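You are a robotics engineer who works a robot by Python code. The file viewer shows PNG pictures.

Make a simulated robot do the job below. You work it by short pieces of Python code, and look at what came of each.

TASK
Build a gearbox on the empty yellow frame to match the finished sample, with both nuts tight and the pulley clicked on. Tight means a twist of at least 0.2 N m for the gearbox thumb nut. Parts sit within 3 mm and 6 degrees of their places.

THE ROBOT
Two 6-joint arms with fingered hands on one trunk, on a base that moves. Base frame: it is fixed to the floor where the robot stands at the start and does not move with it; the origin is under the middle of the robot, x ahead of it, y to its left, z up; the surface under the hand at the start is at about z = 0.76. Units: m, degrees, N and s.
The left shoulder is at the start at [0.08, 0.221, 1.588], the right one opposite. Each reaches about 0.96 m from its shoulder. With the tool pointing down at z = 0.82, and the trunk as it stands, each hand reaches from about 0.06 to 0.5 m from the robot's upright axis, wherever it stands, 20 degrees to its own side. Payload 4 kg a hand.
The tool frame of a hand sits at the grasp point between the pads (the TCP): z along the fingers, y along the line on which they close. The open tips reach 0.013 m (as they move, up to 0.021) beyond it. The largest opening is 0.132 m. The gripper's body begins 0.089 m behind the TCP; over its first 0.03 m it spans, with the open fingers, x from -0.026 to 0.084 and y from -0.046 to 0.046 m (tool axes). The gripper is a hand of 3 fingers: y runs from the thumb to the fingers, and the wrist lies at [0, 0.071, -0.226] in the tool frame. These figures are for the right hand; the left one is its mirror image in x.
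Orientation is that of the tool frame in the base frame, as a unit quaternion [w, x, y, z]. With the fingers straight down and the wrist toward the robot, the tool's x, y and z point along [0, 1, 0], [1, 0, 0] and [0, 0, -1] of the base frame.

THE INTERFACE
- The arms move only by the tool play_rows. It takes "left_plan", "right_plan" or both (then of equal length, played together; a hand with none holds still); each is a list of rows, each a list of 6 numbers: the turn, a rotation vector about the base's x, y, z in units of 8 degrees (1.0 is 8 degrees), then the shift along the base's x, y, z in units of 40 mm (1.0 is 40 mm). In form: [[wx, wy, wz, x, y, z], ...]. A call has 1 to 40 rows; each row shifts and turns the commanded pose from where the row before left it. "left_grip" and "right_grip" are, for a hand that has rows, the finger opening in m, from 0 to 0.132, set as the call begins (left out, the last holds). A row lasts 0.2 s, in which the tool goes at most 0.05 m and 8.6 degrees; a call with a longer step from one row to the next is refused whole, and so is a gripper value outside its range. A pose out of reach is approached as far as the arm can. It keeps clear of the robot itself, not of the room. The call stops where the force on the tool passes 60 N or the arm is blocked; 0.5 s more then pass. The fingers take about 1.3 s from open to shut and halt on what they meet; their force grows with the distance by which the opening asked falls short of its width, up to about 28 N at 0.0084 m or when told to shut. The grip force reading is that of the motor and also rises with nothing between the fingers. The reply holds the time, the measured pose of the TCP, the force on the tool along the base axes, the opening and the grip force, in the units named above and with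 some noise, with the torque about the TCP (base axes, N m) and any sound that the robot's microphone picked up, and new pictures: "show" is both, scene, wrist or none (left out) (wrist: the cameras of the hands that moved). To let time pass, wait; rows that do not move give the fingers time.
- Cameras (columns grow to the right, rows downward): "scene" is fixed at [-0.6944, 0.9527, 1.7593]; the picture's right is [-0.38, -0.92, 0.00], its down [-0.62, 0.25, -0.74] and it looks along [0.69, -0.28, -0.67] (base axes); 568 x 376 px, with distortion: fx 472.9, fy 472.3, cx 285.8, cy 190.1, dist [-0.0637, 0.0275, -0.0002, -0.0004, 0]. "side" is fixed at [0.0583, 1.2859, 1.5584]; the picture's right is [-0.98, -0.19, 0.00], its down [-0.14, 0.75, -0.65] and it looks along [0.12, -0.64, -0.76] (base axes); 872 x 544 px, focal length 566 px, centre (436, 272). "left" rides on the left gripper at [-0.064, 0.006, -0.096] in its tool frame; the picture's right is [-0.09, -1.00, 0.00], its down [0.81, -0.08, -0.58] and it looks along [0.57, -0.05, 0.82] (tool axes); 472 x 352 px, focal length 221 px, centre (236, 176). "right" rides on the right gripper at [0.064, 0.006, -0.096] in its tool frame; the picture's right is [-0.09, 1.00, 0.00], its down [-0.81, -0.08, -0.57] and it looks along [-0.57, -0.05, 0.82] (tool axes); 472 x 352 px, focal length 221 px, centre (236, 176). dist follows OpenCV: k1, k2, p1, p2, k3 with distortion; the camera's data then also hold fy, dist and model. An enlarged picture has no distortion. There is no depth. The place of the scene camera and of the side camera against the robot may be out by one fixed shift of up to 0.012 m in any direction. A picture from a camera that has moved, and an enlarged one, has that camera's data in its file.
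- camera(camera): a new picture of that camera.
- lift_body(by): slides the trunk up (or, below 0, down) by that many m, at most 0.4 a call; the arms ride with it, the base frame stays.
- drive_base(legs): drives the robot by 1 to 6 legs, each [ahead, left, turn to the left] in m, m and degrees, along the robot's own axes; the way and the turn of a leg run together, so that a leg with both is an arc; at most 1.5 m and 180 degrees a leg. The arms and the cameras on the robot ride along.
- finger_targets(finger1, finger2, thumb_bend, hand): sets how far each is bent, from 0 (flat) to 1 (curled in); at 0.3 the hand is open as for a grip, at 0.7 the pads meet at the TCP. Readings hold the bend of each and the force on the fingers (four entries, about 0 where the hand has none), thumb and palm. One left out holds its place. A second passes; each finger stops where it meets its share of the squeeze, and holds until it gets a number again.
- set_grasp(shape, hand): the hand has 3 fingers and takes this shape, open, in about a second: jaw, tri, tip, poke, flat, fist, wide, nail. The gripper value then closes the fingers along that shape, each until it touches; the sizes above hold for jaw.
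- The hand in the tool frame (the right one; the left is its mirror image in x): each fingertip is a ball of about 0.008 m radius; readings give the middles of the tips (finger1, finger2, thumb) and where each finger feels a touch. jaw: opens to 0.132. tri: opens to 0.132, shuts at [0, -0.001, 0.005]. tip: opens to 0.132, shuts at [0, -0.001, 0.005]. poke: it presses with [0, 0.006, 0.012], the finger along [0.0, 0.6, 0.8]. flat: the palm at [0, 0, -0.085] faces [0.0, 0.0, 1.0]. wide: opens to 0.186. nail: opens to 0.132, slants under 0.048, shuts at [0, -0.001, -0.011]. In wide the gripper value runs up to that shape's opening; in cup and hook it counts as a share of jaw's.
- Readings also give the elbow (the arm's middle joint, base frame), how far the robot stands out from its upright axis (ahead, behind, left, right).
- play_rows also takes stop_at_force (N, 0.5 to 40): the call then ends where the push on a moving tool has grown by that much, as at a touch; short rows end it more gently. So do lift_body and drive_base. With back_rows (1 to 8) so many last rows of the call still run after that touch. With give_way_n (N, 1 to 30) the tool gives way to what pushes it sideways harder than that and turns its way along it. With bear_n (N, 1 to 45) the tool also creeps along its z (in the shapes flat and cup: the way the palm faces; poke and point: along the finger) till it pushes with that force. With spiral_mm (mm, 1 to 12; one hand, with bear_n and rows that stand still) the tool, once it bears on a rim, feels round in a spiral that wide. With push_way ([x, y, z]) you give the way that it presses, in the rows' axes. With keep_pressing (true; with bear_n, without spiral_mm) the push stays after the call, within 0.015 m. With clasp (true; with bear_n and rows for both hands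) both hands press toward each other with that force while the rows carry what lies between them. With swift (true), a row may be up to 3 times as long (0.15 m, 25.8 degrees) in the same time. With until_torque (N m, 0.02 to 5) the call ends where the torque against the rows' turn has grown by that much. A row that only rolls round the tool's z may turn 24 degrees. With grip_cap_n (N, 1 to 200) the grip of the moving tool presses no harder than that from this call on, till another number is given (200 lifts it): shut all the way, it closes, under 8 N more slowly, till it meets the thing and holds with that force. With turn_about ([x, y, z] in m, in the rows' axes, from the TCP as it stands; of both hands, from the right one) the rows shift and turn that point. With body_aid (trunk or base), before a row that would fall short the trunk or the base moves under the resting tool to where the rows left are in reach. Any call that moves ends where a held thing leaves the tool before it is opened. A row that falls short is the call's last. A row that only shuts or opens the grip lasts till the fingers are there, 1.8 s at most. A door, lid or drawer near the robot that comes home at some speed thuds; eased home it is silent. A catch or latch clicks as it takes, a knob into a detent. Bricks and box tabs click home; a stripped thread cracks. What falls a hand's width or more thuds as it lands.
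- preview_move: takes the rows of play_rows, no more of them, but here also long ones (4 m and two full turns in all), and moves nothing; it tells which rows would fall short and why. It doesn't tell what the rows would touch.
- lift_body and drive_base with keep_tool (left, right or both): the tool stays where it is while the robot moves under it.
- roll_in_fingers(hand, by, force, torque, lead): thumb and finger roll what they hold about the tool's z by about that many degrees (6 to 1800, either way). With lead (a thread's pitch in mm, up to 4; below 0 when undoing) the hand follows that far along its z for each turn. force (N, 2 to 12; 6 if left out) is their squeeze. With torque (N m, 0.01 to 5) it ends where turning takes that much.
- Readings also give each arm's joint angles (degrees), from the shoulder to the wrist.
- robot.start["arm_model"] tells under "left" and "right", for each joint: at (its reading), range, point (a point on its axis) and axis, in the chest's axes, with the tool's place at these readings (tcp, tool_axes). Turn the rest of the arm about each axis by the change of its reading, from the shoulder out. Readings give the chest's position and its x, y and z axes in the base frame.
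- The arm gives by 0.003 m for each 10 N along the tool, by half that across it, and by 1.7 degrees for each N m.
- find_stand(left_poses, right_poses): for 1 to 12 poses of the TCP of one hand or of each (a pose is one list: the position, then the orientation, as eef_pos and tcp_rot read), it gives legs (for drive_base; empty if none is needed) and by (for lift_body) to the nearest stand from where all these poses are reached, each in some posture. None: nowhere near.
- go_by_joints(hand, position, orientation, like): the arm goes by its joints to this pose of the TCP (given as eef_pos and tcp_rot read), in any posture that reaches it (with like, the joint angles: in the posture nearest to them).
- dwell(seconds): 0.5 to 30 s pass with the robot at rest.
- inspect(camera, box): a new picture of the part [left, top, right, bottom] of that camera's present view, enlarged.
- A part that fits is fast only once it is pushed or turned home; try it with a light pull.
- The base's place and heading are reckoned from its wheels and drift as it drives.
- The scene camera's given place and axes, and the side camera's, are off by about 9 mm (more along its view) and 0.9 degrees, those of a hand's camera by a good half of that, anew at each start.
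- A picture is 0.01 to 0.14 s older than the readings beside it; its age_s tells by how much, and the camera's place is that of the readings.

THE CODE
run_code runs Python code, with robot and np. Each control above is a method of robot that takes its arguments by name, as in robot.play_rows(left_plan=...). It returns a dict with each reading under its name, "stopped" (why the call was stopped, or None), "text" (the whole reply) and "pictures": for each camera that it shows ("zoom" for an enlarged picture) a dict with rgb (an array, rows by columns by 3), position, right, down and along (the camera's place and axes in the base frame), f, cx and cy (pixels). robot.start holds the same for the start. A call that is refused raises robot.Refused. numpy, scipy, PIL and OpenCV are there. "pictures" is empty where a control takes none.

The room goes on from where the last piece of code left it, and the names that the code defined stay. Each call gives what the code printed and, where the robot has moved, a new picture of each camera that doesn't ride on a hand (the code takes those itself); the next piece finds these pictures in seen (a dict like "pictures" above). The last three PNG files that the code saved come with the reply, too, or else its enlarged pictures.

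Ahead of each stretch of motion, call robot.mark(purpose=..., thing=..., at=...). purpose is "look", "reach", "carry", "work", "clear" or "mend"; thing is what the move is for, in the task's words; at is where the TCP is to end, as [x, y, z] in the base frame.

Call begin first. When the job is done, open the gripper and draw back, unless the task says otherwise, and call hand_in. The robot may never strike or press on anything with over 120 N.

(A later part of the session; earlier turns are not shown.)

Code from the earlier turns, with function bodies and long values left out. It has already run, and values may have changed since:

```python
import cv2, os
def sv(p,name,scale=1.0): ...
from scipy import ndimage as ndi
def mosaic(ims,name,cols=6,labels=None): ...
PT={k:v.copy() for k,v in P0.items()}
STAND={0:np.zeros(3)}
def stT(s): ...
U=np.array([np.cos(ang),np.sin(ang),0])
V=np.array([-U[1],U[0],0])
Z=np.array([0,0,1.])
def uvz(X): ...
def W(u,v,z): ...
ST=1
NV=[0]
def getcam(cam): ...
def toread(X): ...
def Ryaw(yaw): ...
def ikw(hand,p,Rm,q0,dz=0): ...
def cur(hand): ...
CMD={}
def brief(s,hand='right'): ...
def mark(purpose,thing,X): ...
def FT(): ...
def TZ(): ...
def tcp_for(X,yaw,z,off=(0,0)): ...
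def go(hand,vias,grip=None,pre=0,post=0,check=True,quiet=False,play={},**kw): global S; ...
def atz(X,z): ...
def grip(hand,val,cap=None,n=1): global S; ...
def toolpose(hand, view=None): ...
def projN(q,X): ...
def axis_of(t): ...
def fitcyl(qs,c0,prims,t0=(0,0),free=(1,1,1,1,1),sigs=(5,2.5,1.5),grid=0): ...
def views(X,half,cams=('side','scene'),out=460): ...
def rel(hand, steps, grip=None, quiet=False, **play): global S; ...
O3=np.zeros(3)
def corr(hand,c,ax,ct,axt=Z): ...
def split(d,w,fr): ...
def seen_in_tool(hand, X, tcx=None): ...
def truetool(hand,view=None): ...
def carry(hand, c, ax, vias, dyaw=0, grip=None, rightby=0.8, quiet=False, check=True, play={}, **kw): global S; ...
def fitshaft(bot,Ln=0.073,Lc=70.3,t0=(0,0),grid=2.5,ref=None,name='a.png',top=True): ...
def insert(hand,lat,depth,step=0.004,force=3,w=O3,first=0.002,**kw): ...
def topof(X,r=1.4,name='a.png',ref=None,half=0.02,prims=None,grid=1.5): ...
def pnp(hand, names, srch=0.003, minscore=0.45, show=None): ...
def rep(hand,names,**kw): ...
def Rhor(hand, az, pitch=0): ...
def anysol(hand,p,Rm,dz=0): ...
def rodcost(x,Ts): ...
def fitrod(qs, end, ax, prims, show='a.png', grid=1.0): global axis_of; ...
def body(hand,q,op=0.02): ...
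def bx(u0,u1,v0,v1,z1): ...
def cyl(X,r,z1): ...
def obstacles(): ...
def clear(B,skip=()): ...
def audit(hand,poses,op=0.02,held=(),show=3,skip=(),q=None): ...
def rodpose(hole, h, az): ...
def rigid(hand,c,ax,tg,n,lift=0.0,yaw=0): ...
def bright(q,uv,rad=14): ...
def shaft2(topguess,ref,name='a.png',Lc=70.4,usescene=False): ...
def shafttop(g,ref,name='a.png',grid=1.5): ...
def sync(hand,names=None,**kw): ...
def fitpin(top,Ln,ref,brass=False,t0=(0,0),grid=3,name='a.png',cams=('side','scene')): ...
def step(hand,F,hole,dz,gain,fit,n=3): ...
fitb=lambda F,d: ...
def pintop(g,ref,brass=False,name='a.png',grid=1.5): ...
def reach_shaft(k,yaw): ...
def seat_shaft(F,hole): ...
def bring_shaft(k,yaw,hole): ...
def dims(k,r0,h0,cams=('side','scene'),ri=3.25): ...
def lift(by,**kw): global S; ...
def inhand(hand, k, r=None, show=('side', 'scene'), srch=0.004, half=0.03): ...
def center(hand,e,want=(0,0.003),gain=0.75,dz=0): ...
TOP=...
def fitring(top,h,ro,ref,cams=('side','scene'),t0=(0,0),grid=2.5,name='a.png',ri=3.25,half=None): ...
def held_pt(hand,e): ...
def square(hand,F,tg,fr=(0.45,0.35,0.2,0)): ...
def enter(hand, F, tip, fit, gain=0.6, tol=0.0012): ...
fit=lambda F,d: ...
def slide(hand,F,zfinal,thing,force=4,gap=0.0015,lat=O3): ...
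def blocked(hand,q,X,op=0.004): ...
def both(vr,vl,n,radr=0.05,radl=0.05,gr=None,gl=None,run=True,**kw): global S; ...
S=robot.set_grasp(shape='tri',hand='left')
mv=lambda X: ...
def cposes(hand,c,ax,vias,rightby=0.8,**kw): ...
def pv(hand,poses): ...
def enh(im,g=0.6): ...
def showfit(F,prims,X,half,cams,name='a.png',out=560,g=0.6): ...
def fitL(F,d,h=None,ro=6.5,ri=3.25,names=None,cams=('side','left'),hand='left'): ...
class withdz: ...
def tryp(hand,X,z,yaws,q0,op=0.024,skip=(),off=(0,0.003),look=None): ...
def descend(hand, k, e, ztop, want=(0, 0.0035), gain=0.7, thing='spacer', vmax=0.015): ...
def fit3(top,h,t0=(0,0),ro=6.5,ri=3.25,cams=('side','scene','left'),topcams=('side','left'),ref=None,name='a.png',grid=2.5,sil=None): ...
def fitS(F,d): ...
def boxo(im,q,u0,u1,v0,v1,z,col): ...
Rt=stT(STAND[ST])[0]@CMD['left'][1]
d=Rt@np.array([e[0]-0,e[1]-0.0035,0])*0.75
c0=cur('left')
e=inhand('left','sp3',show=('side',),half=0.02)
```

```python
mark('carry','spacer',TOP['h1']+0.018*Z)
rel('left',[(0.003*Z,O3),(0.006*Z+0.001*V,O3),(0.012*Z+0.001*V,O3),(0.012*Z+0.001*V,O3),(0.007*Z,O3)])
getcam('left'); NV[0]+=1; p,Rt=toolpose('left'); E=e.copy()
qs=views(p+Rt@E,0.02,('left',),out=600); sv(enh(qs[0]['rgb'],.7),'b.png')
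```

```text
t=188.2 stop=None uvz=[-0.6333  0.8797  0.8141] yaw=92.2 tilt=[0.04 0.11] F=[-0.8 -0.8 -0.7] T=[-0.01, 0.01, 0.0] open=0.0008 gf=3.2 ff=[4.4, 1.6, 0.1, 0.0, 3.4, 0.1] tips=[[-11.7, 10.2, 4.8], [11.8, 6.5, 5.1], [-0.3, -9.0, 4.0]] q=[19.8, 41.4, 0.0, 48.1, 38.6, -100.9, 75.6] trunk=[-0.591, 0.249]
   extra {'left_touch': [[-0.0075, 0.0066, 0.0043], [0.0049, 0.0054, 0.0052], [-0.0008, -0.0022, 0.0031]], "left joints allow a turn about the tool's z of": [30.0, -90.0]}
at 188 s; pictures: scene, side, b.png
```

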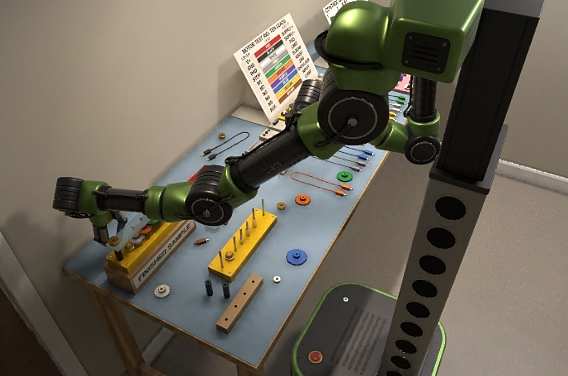

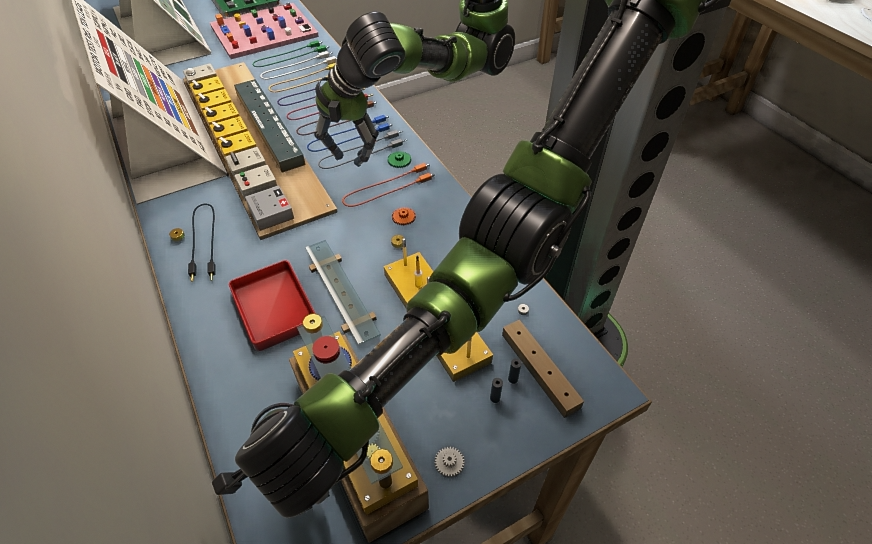

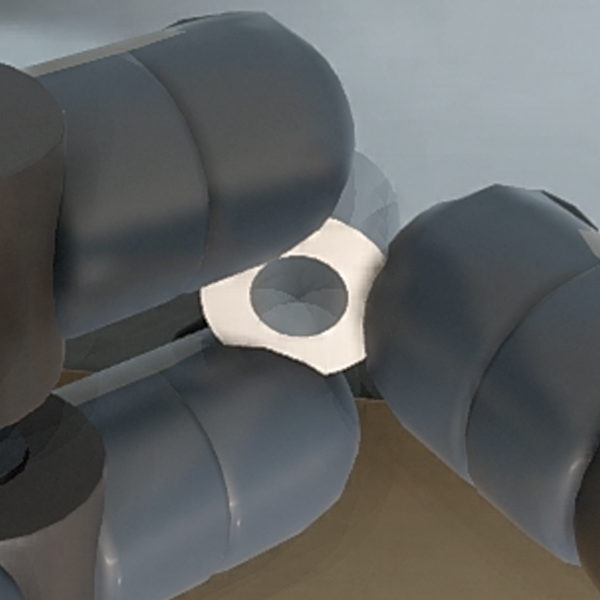

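```python
H3=10.5; tip=TOP['h1']
c=held_pt('left',[E[0],E[1]-0.001,E[2]+H3/1000]); print(uvz(c))
V3=[(atz(c,0.88)+0.001*V,0),(atz(c,0.95),18),(W(-0.585,0.72,0.945),48),(tip+0.04*Z,70),(tip+0.006*Z,70)]
P=cposes('left',c,Z,V3,rad=[0.02,0.035,0.08,0.025],vmax=0.042); print(len(P),pv('left',P)); q=audit('left',P,0.003,held=[((0,0.003,0.009),0.008)],show=1)
print(blocked('left',q,tip+0.006*Z),blocked('left',q,tip+0.0165*Z))
```

```text
[-0.6361  0.8807  0.8006]
15 every row is in reach
0 [-0.634  0.879  0.835] [  20   42    0   50   39 -103   77] dq 2 0.0 (20, 'sample', 0) (33, 'sample', 0) other arm 294
1 [-0.634  0.88   0.875] [  20   42    0   57   40 -108   82] dq 7 0.0 (27, 'wall', 16) (43, 'Sframe', 0) other arm 294
2 [-0.633  0.88   0.913] [  20   41    0   64   42 -110   90] dq 8 0.0 (28, 'wall', 16) (58, 'sampletop', 0) other arm 294
3 [-0.633  0.879  0.94 ] [  20   41    0   70   43 -110   99] dq 9 0.0 (31, 'wall', 16) (58, 'sampletop', 0) other arm 293
4 [-0.629  0.867  0.959] [  20   38    0   78   43 -109  108] dq 9 0.0 (47, 'sampletop', 0) (54, 'sampletop', 0) other arm 290
5 [-0.619  0.836  0.963] [  20   32    0   89   42 -109  117] dq 11 0.0 (35, 'sampletop', 0) (35, 'sampletop', 0) other arm 282
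6 [-0.607  0.798  0.961] [  20   25    0  100   41 -108  125] dq 11 0.0 (33, 'sampletop', 2) (28, 'sampletop', 0) other arm 277
7 [-0.593  0.76   0.959] [  20   19    0  110   39 -107  131] dq 10 0.0 (31, 'sampletop', 2) (28, 'sampletop', 0) other arm 274
8 [-0.577  0.724  0.953] [  19   12    0  119   35 -105  137] dq 8 0.0 (37, 'Spul', 5) (49, 'sampletop', 0) other arm 273
9 [-0.559  0.69   0.943] [  18    6    0  126   32 -103  143] dq 7 0.0 (53, 'Spul', 5) (75, 'Sblue', 0) other arm 277
10 [-0.538  0.659  0.93 ] [ 15  -1   0 132  27 -99 147] dq 7 0.0 (75, 'Sblue', 5) (87, 'stA', 0) other arm 278
11 [-0.517  0.628  0.916] [ 11  -9   0 136  22 -93 152] dq 7 0.0 (64, 'stA', 1) (66, 'stA', 0) other arm 254
12 [-0.496  0.599  0.9  ] [  7 -16   0 139  17 -87 158] dq 7 0.0 (43, 'sh1', 0) (39, 'sh1', 0) other arm 225
13 [-0.49   0.59   0.877] [  5 -19   0 138  15 -81 160] dq 6 0.0 (21, 'sh1', 2) (15, 'sh1', 0) other arm 215
14 [-0.49   0.59   0.865] [  5 -20   0 136  15 -79 159] dq 2 0.0 (10, 'sh1', 2) (3, 'sh1', 0) other arm 215
[(1, 1), (-5, 1)] [(2, 1), (-1, 4)]
at 188 s; pictures: scene, side
```

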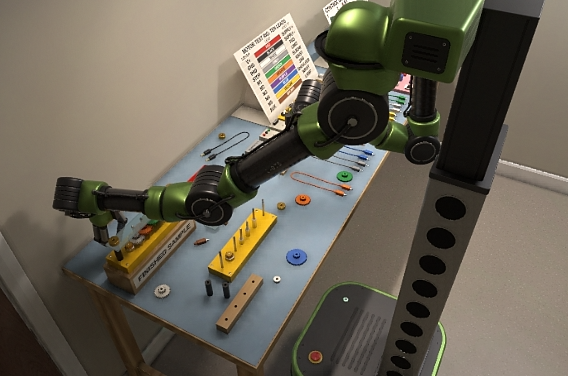

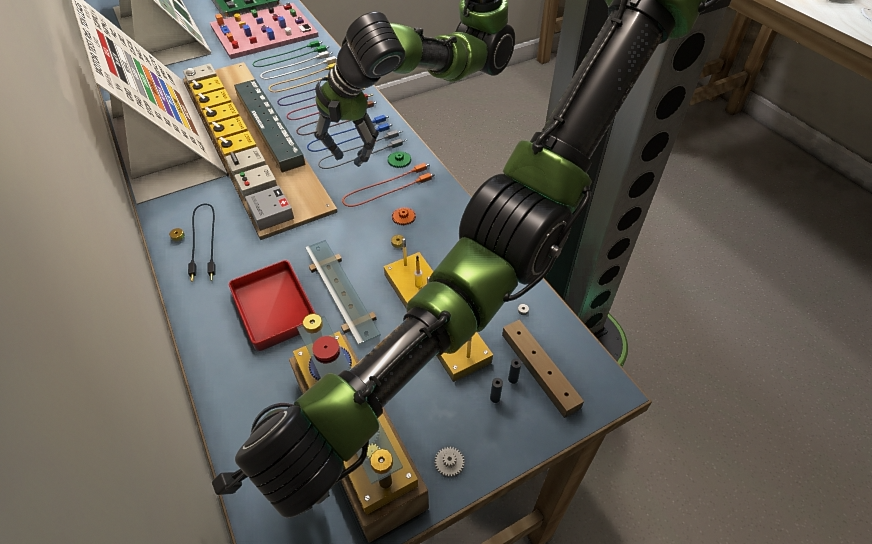

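```python
V3[-2]=(tip+0.04*Z,73);V3[-1]=(tip+0.006*Z,73)
mark('carry','spacer',tip+0.02*Z)
carry('left',c,Z,V3,rad=[0.02,0.035,0.08,0.025],vmax=0.04)
LN=['th3','fs1','fs2','fs3','fs4','nutA','orange','collar','stA','motor2','blue','green','pil1','pil2']
p,Rt=rep('left',LN,minscore=0.35,show='a.png')
top=p+Rt@E
qs=views(top-0.008*Z,0.018,('side','scene','left'),out=520); sv(np.hstack([enh(q['rgb'],.7) for q in qs]),'b.png')
```

```text
15 rows; off target mm [-0.8  0.7  0.2]
t=192.0 stop=None uvz=[-0.4905  0.5908  0.8648] yaw=165.1 tilt=[-0.18 -0.18] F=[-0.1 -0.6 -0.8] T=[0.02, -0.02, -0.03] open=0.0011 gf=2.9 ff=[4.3, 1.8, 0.0, 0.0, 3.6, 0.1] tips=[[-11.7, 10.2, 4.8], [11.8, 6.5, 5.1], [-0.3, -9.0, 4.0]] q=[3.8, -20.5, 0.0, 136.8, 12.2, -78.2, 162.6] trunk=[-0.591, 0.249]
   extra {'left_touch': [[-0.0069, 0.0064, 0.0046], [0.0051, 0.006, 0.0052], [-0.0004, -0.0022, 0.0034]], "left joints allow a turn about the tool's z of": [60.0, 0.0]}
true [-488.82  588.79  865.28] tilt [-0.09 -0.2 ] yaw 165.02 | read [-490.5  590.8  864.8] | cmd [-489.8  590.1  864.6] ['th3', 'fs1', 'fs2', 'fs3', 'nutA', 'orange', 'collar', 'stA', 'motor2', 'green'] 1.2
at 192 s; pictures: scene, side, a.png, b.png
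```

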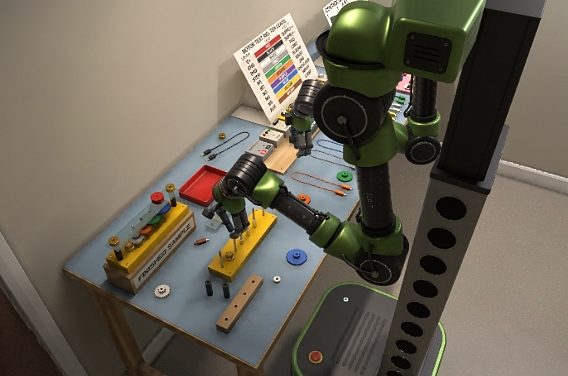

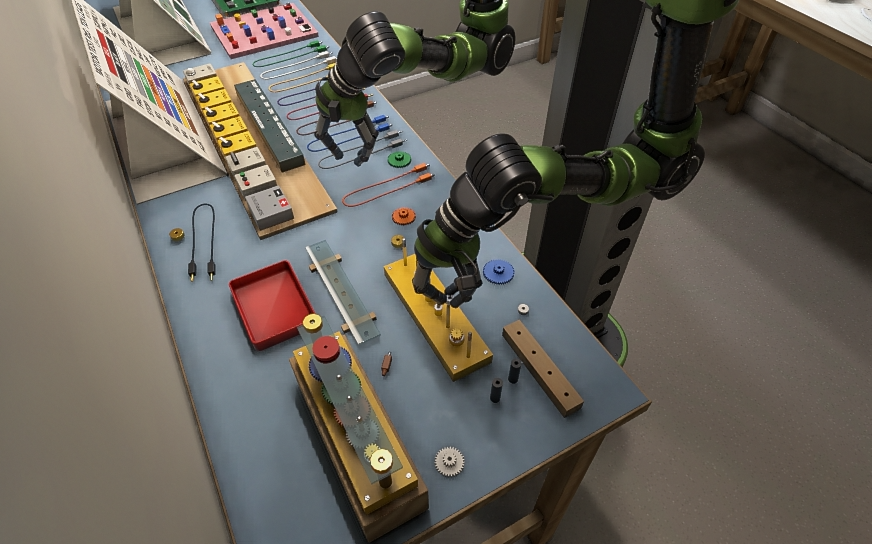

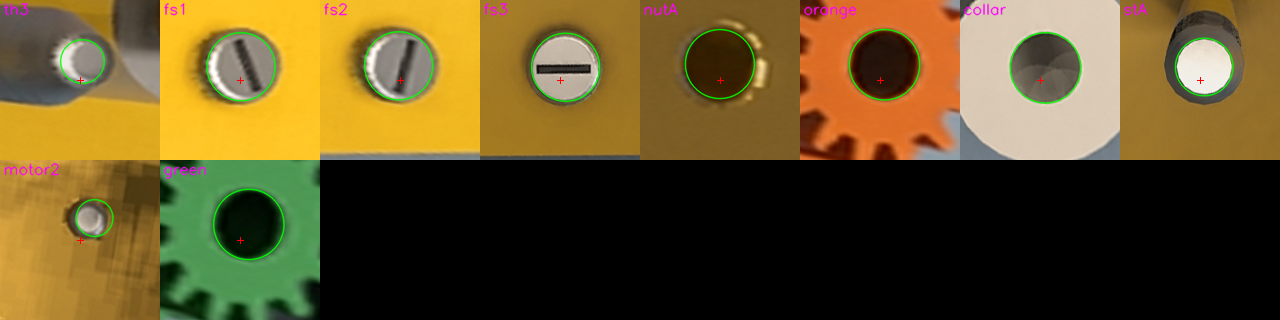

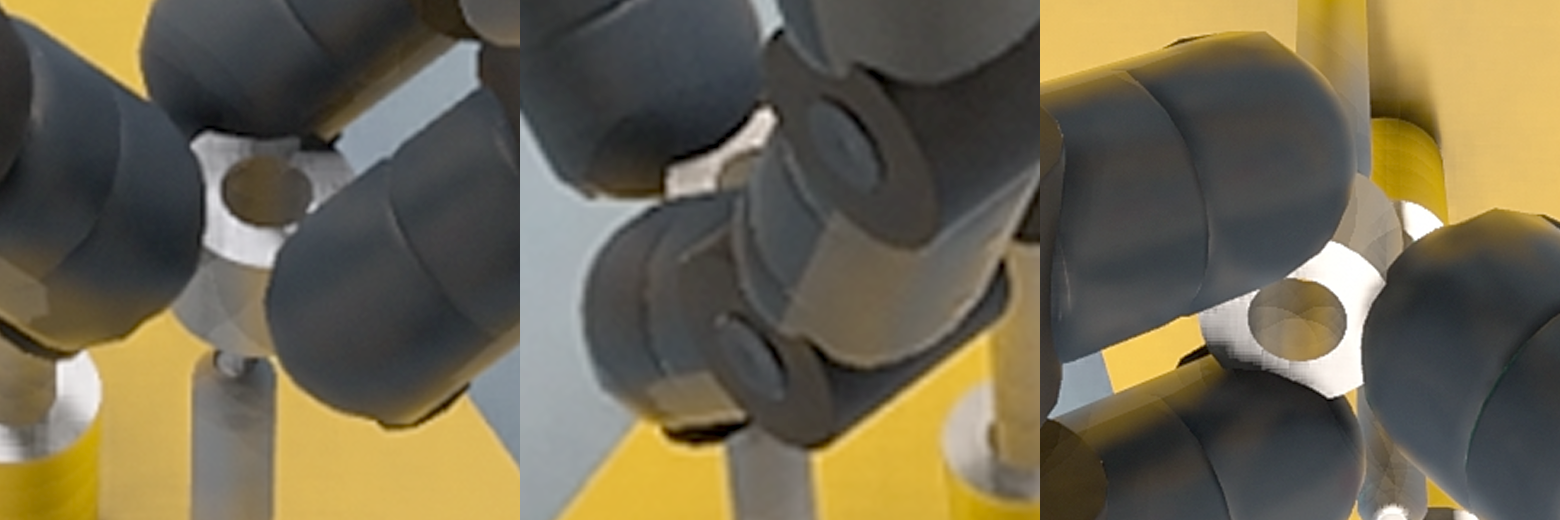

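```python
LN=['th3','fs1','fs2','fs3','nutA','orange','collar','stA','blue','green']
p,Rt=rep('left',LN,minscore=0.35)
def fitT(top,t0,h=H3,ro=6.5,cams=('side','left'),grid=5,name='a.png'):
    qs=views(top-h/2000*Z,0.014,cams,out=460)
    G=fitcyl(qs,top,[('circ',0,3.25)],t0=t0,free=(1,1,1,0,0),sigs=(4,2),grid=2.5)
    pr=[('circ',0,3.25),('sil',-5,-h,ro),('front',-h,ro),('front',-h,ro)]
    G=fitcyl(qs,G['c'],pr,t0=t0,free=(0,0,0,1,1),sigs=(3,2,1.5),grid=grid)
    F=dict(top=G['c'],c=G['c']-h/1000*G['ax'],ax=G['ax'],tilt=G['tilt'])
    print('top',(uvz(F['top']-tip)*1000).round(2),'foot',(uvz(F['c']-tip)*1000).round(2),'tilt',F['tilt'].round(2),round(G['score'],2))
    showfit(F,pr[:3]+[('circ',0,ro)],F['top']-h/2000*Z,0.013,cams+('scene',),name); return F
F=fitT(p+Rt@E,(-2,-9))
t1=pintop(TOP['h1'],PT['h1'],name='b.png')
```

```text
true [-488.78  588.83  865.3 ] tilt [-0.09 -0.2 ] yaw 165.01 | read [-490.5  590.8  864.8] | cmd [-489.8  590.1  864.6] ['th3', 'fs1', 'fs2', 'fs3', 'nutA', 'orange', 'collar', 'stA', 'green'] 0.7
top [-0.12 -2.23 17.99] foot [ 0.2  -1.69  7.51] tilt [-1.77 -2.99] 0.39
top [-0.16 -0.05 58.31] 0.29
at 192 s; pictures: a.png, b.png
```

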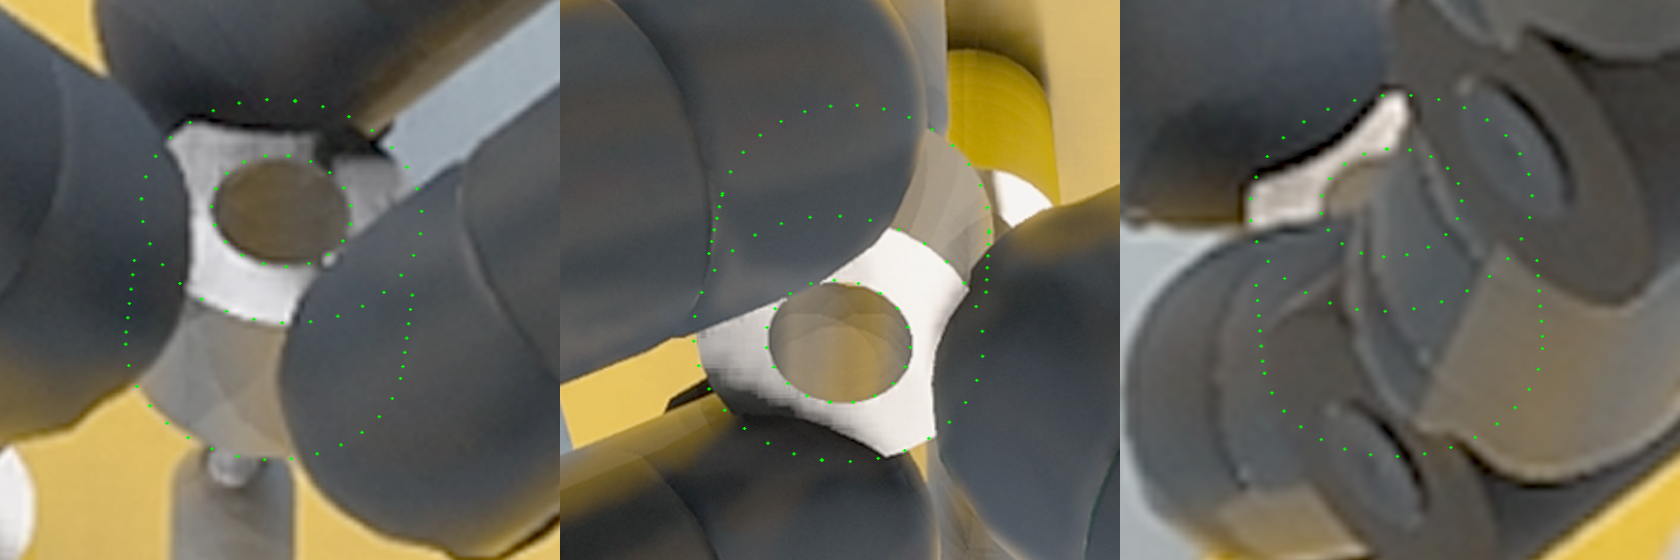

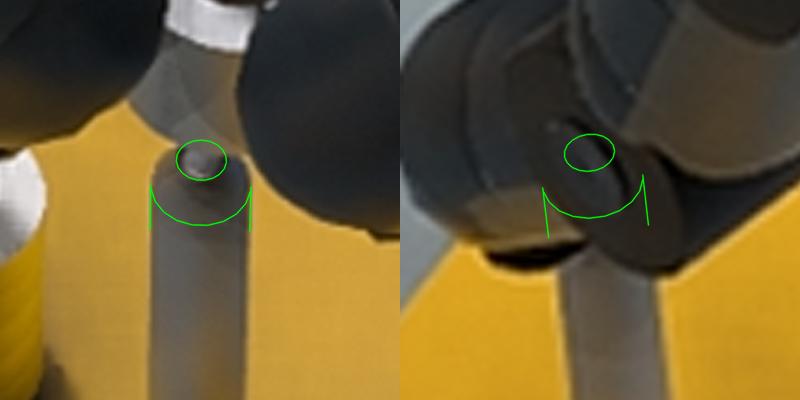

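```python
mark('carry','spacer',tip+0.012*Z)
square('left',F,tip+0.0025*Z)
def fitS(F,d):
    p,Rt=rep('left',LN,minscore=0.35); return fitT(F['top']+d,F['tilt'],grid=2)
F=fitS(dict(top=tip+(0.0025+H3/1000)*Z,tilt=np.zeros(2)),O3)
F,ok=enter('left',F,tip,fitS); print(ok); brief(S,'left')
```

```text
true [-488.31  591.78  860.11] tilt [-1.67 -2.89] yaw 165.01 | read [-490.1  592.7  859.7] | cmd [-489.6  592.4  859.3] ['th3', 'fs1', 'fs2', 'fs3', 'nutA', 'orange', 'collar', 'stA', 'green'] 0.7
top [ 0.4   0.64 12.94] foot [0.28 0.57 2.44] tilt [0.68 0.38] 0.4
true [-488.54  591.26  853.84] tilt [-1.64 -2.96] yaw 165.0 | read [-489.4  591.4  854.2] | cmd [-489.7  592.2  853.8] ['th3', 'fs1', 'fs2', 'fs3', 'nutA', 'collar', 'stA'] 0.7
top [0.26 0.1  6.63] foot [ 0.45  0.12 -3.87] tilt [-1.06 -0.1 ] 0.39
   commanded [-0.14 -0.29 -5.44] error [-0.   -0.25 -0.87] F [-0.5, 0.2, -0.2] ff [4.3, 1.9, 0.0, 0.0, 3.4, 0.0] None
True
t=193.9 stop=None uvz=[-0.4894  0.5914  0.8542] yaw=165.2 tilt=[-1.7  -2.95] F=[-0.5 -0.3 -0.2] T=[0.03, 0.01, 0.01] open=0.0011 gf=3.5 ff=[4.3, 1.9, 0.0, 0.0, 3.4, 0.0] tips=[[-11.7, 10.2, 4.8], [11.8, 6.5, 5.1], [-0.3, -9.0, 4.0]] q=[2.0, -18.8, 0.0, 134.1, 9.7, -79.7, 163.8] trunk=[-0.591, 0.249]
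   extra {'left_touch': [[-0.007, 0.0069, 0.0054], [0.0049, 0.0055, 0.0054], [-0.002, -0.0018, 0.0036]], "left joints allow a turn about the tool's z of": [60.0, 0.0]}
at 194 s; pictures: scene, side, a.png
```

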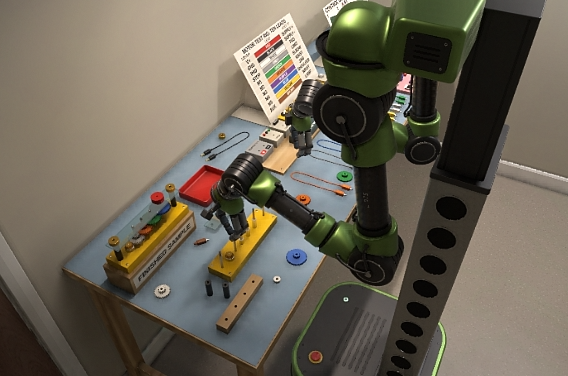

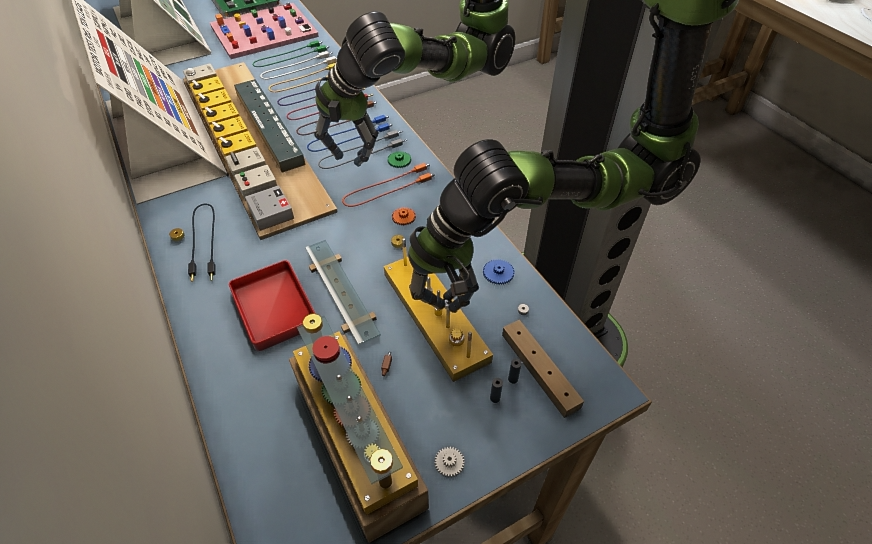

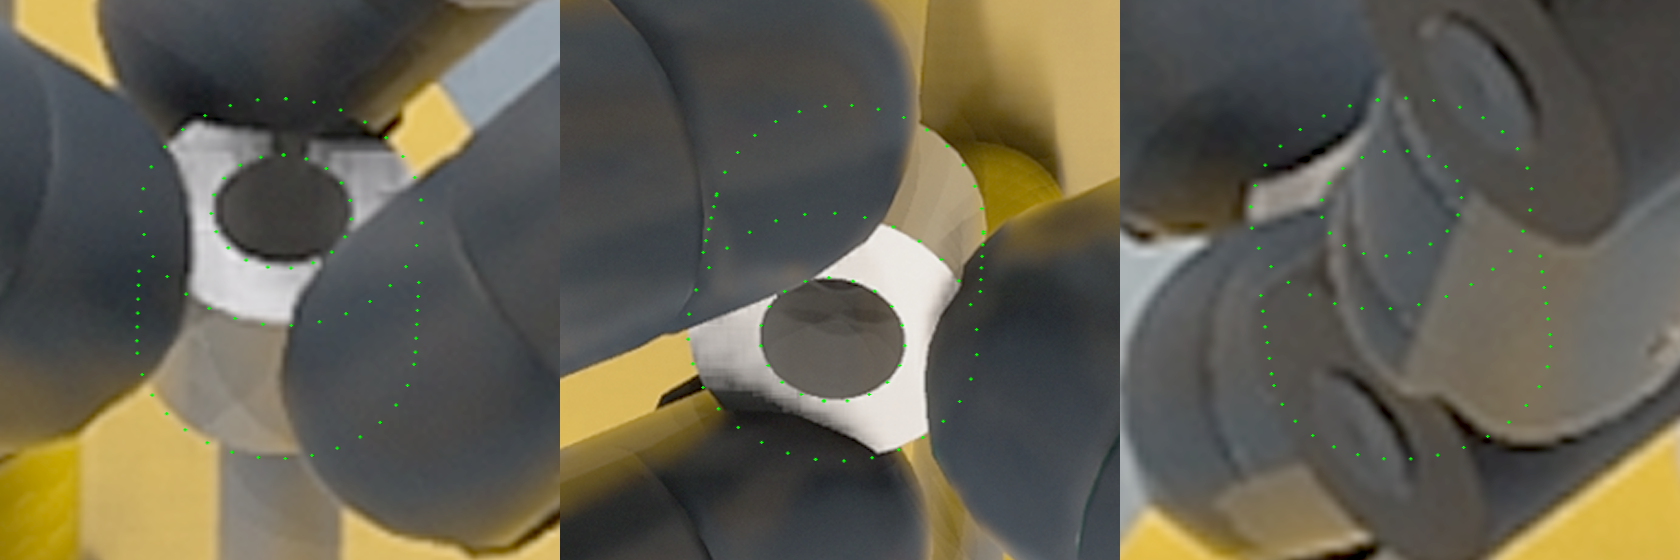

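```python
slide('left',F,FT()+0.0205,'spacer',force=4,gap=0.0015)
getcam('left'); NV[0]+=1; qs=views(PT['h1']+0.025*Z,0.03,('side','scene','left')); sv(np.hstack([enh(q['rgb'],.8) for q in qs]),'b.png')
c0=cur('left')[:3]; print(uvz(PT['white']))
q0=np.array(S['left_joint angles'])
tryp('left',PT['white'],TZ()+0.0215,(100,120,140,160,170,180,190,200),[30,-10,0,100,30,-70,130],op=0.03,skip=('white',),look=PT['white'])
```

```text
t=195.8 stop=None uvz=[-0.4916  0.5926  0.822 ] yaw=165.2 tilt=[-1.7  -2.95] F=[ 0.1  0.2 -0.5] T=[0.0, 0.02, 0.0] open=0.0011 gf=4.0 ff=[4.3, 1.9, 0.1, 0.0, 3.5, 0.0] tips=[[-11.7, 10.2, 4.8], [11.8, 6.5, 5.1], [-0.3, -9.0, 4.0]] q=[2.3, -20.4, 0.0, 129.6, 10.1, -73.8, 162.4] trunk=[-0.591, 0.249]
   extra {'left_touch': [[-0.0073, 0.0064, 0.0055], [0.0058, 0.0059, 0.005], [-0.0011, -0.0021, 0.0035]], "left joints allow a turn about the tool's z of": [70.0, 0.0]}
[-0.6824  0.6923  0.7768]
    100 [  33   13    0   87   40 -113   78] (-7, 'sampletop', 16) [(1, 10), (1, 0)]
    120 [  34   10    0   91   41 -102   94] (3, 'sampletop', 16) [(3, 1), (-10, 6)]
    140 [ 34   6   0  96  38 -90 110] (2, 'sample', 8) [(-10, 17), (-2, 6)]
    160 [ 32   3   0 100  31 -78 128] (-7, 'sample', 8) [(-3, 17), (-11, 7)]
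    170 [ 31   2   0 101  26 -73 138] (-9, 'sample', 8) [(4, 2), (-6, 7)]
    180 [ 30   1   0 102  20 -69 148] (-10, 'sample', 8) [(3, 2), (0, 7)]
    190 [ 28   0   0 103  13 -65 160] (-9, 'sample', 8) [(3, 13), (1, 1)]
at 196 s; pictures: scene, side, b.png
```

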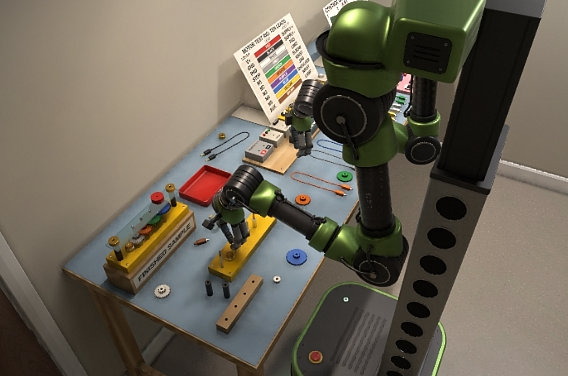

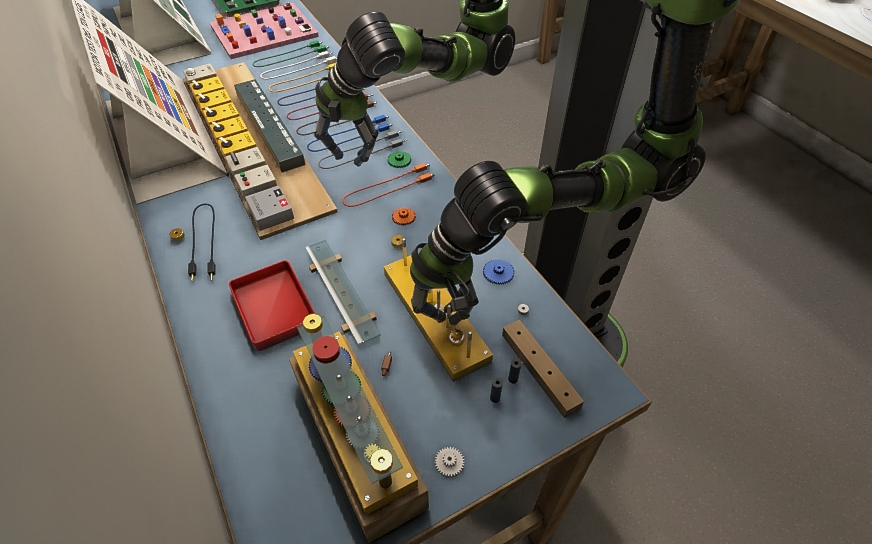

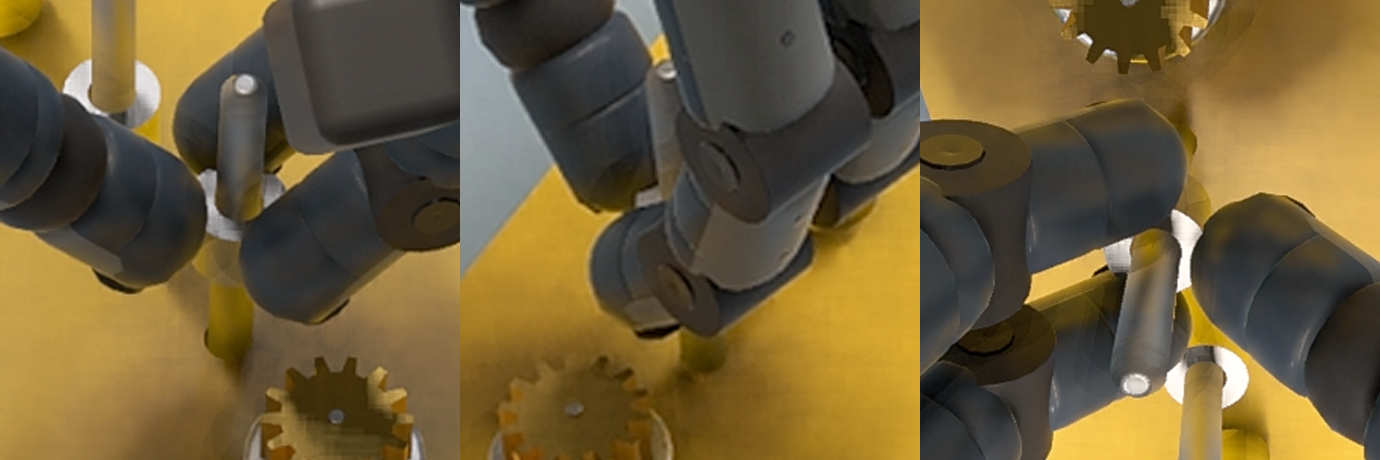

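```python
for y in (120,124,128,132,136,140):
    q,e1=ikw('left',toread(tcp_for(PT['white'],y,TZ()+0.0215,(0,0.002))),Ryaw(y),[30,-10,0,100,30,-70,130]); B=body('left',q,0.026)
    print(y,q.round(),[clear([B[i]],('table','white')) [:2] for i in (5,8,11,16,17)])
q=views(W(-0.66,0.74,0.80),0.11,('side',),out=800)[0]; im=enh(q['rgb'],.7)
boxo(im,q,-0.725,-0.453,0.746,0.838,0.831,(255,0,0)); boxo(im,q,-0.725,-0.453,0.746,0.838,0.762,(255,0,255))
q2=views(W(-0.66,0.74,0.80),0.11,('scene',),out=800)[0]; im2=enh(q2['rgb'],.7)
boxo(im2,q2,-0.725,-0.453,0.746,0.838,0.831,(255,0,0)); boxo(im2,q2,-0.725,-0.453,0.746,0.838,0.762,(255,0,255))
sv(np.hstack([im,im2]),'a.png')
```

```text
120 [  34.   10.    0.   91.   41. -102.   94.] [(19, 'sample'), (16, 'sample'), (24, 'sample'), (3, 'sampletop'), (25, 'sampletop')]
124 [ 34.   9.   0.  92.  41. -99.  97.] [(17, 'sample'), (14, 'sample'), (22, 'sample'), (7, 'sampletop'), (27, 'sampletop')]
128 [ 34.   8.   0.  93.  40. -97. 100.] [(14, 'sample'), (11, 'sample'), (20, 'sample'), (11, 'sampletop'), (29, 'sampletop')]
132 [ 34.   8.   0.  94.  40. -94. 103.] [(12, 'sample'), (8, 'sample'), (19, 'sample'), (15, 'sampletop'), (31, 'sampletop')]
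136 [ 34.   7.   0.  95.  39. -92. 107.] [(9, 'sample'), (6, 'sample'), (17, 'sample'), (20, 'sampletop'), (34, 'sampletop')]
140 [ 34.   6.   0.  96.  38. -90. 110.] [(7, 'sample'), (3, 'sample'), (15, 'sample'), (24, 'Sframe'), (36, 'sampletop')]
at 196 s; pictures: a.png
```

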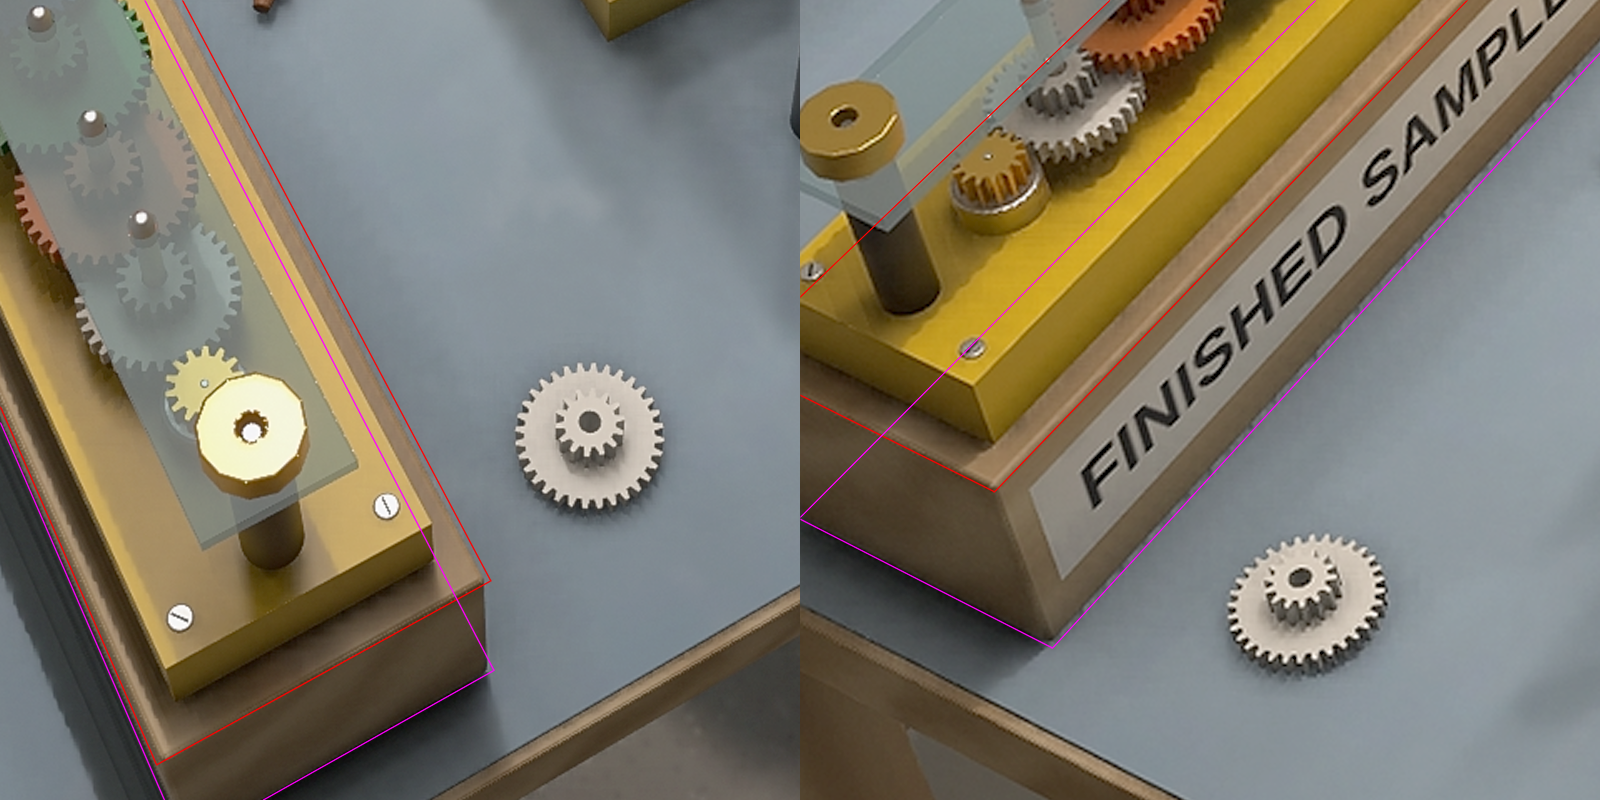

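```python
MOD=1.2
def gearpts(c,N,ph,ax=Z):
    r=N*MOD/2; e1=U-ax*(U@ax); e1/=np.linalg.norm(e1); e2=np.cross(ax,e1); P=[]
    for k in range(N):
        a=np.radians(ph)+2*np.pi*k/N
        for rr,w in((r-1.5,-1.1),(r+1.2,-0.45),(r+1.2,0.45),(r-1.5,1.1)):
            P.append(c+(rr*(np.cos(a)*e1+np.sin(a)*e2)+w*(-np.sin(a)*e1+np.cos(a)*e2))/1000)
    return np.array(P)
def phase(q,c,N,ax=Z,rng=(0,360),show=True,thr=45):
    # angle (deg, from +u, anticlockwise from above) of a tooth, from the top face at c
    r=N*MOD/2; e1=U-ax*(U@ax); e1/=np.linalg.norm(e1); e2=np.cross(ax,e1); a=np.radians(np.arange(rng[0],rng[1],0.25)); img=cv2.GaussianBlur(q['rgb'].astype(np.float32),(0,0),0.8)
    def samp(rr):
        P=projN(q,c+rr/1000*(np.cos(a)[:,None]*e1+np.sin(a)[:,None]*e2)); return np.stack([ndi.map_coordinates(img[...,i],[P[:,1]-.5,P[:,0]-.5],order=1) for i in range(3)],1)
    ref=ndi.median_filter(samp(r-2.3),size=(int(4*360/N*1.5)|1,1),mode='nearest'); sig=0
    for rr in(r-0.6,r,r+0.6): sig=sig+np.clip(1-np.linalg.norm(samp(rr)-ref,axis=1)/thr,0,1)/3
    sig=sig-ndi.uniform_filter1d(sig,int(4*360/N),mode='nearest'); z=(sig*np.exp(1j*N*a)).mean(); ph=np.degrees(np.angle(z))/N
    im=q['rgb'].copy()
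    P=projN(q,gearpts(c,N,ph,ax)); cv2.polylines(im,[((P-.5)*16).astype(np.int32)],True,(0,255,0),1,cv2.LINE_AA,4)
    return ph,abs(z),im
ims=[]
for cam in('side','scene'):
    q=views(PT['white']-0.008*Z,0.028,(cam,),out=520)[0]
    for hh in(0.0095,0.010,0.0105):
        ph,amp,im=phase(q,PT['white']-hh*Z,34); print(cam,'wheel',hh,round(ph,2),round(amp,3))
    ph,amp,im=phase(q,PT['white']-0.010*Z,34); ims.append(im)
    ph,amp,im=phase(q,PT['white'],14); print(cam,'pinion',round(ph,2),round(amp,3))
for cam in('side','scene','left'):
    q=views(PT['motor2'],0.014,(cam,),out=520)[0]; ph,amp,im=phase(q,PT['motor2']-0.0003*Z,14); print(cam,'motor',round(ph,2),round(amp,3)); ims.append(im)
mosaic(ims,'a.png',3)
```

```text
side wheel 0.0095 -2.16 0.008
side wheel 0.01 -1.77 0.009
side wheel 0.0105 -1.2 0.031
side pinion -8.76 0.237
scene wheel 0.0095 3.52 0.016
scene wheel 0.01 3.76 0.048
scene wheel 0.0105 3.87 0.081
scene pinion -8.88 0.154
side motor 9.95 0.107
scene motor 9.71 0.091
left motor -3.19 0.057
at 196 s; pictures: a.png
```

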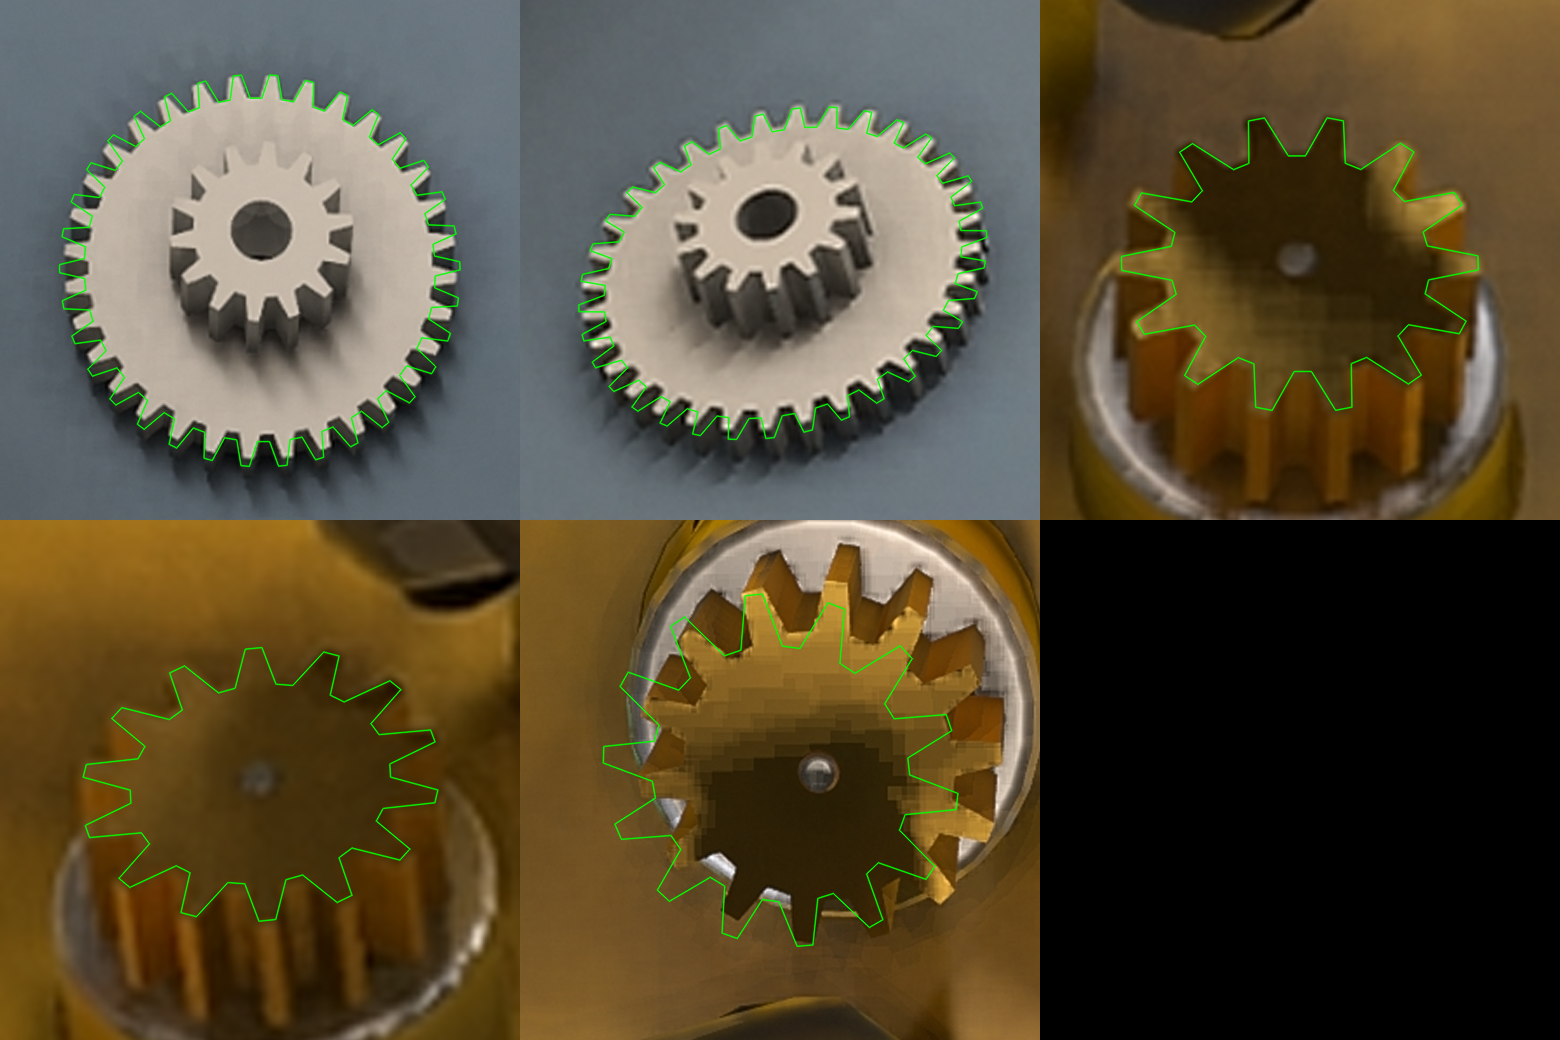

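```python
ims=[]
for k,N0 in(('white',34),('orange',38),('green',42),('blue',46)):
    for cam in('side','scene'):
        q=views(PT[k]-0.008*Z,N0*0.0006+0.008,(cam,),out=520)[0]
        best=max(((phase(q,PT[k]-hh/1000*Z,N)[1],hh,N) for hh in np.arange(6,12.1,0.25) for N in(N0-2,N0-1,N0,N0+1,N0+2)))
        ph,amp,im=phase(q,PT[k]-best[1]/1000*Z,best[2]); print(k,cam,np.round(best,3),round(ph,2),'top over TZ',round((PT[k][2]-TZ())*1000,1)); ims.append(cv2.resize(im,(400,400),interpolation=cv2.INTER_AREA))
mosaic(ims,'a.png',4)
```

```text
white side [ 0.26  9.   32.  ] 0.91 top over TZ 16.2
white scene [ 0.2  9.  32. ] 0.91 top over TZ 16.2
orange side [ 0.229  9.    36.   ] -0.2 top over TZ 16.2
orange scene [ 0.142  9.    36.   ] -0.24 top over TZ 16.2
green side [ 0.211  9.    40.   ] -2.86 top over TZ 16.1
green scene [ 0.148  9.25  40.   ] -2.9 top over TZ 16.1
blue side [ 0.203  8.75  44.   ] 2.51 top over TZ 16.2
blue scene [ 0.185  8.75  44.   ] 2.49 top over TZ 16.2
at 196 s; pictures: a.png
```

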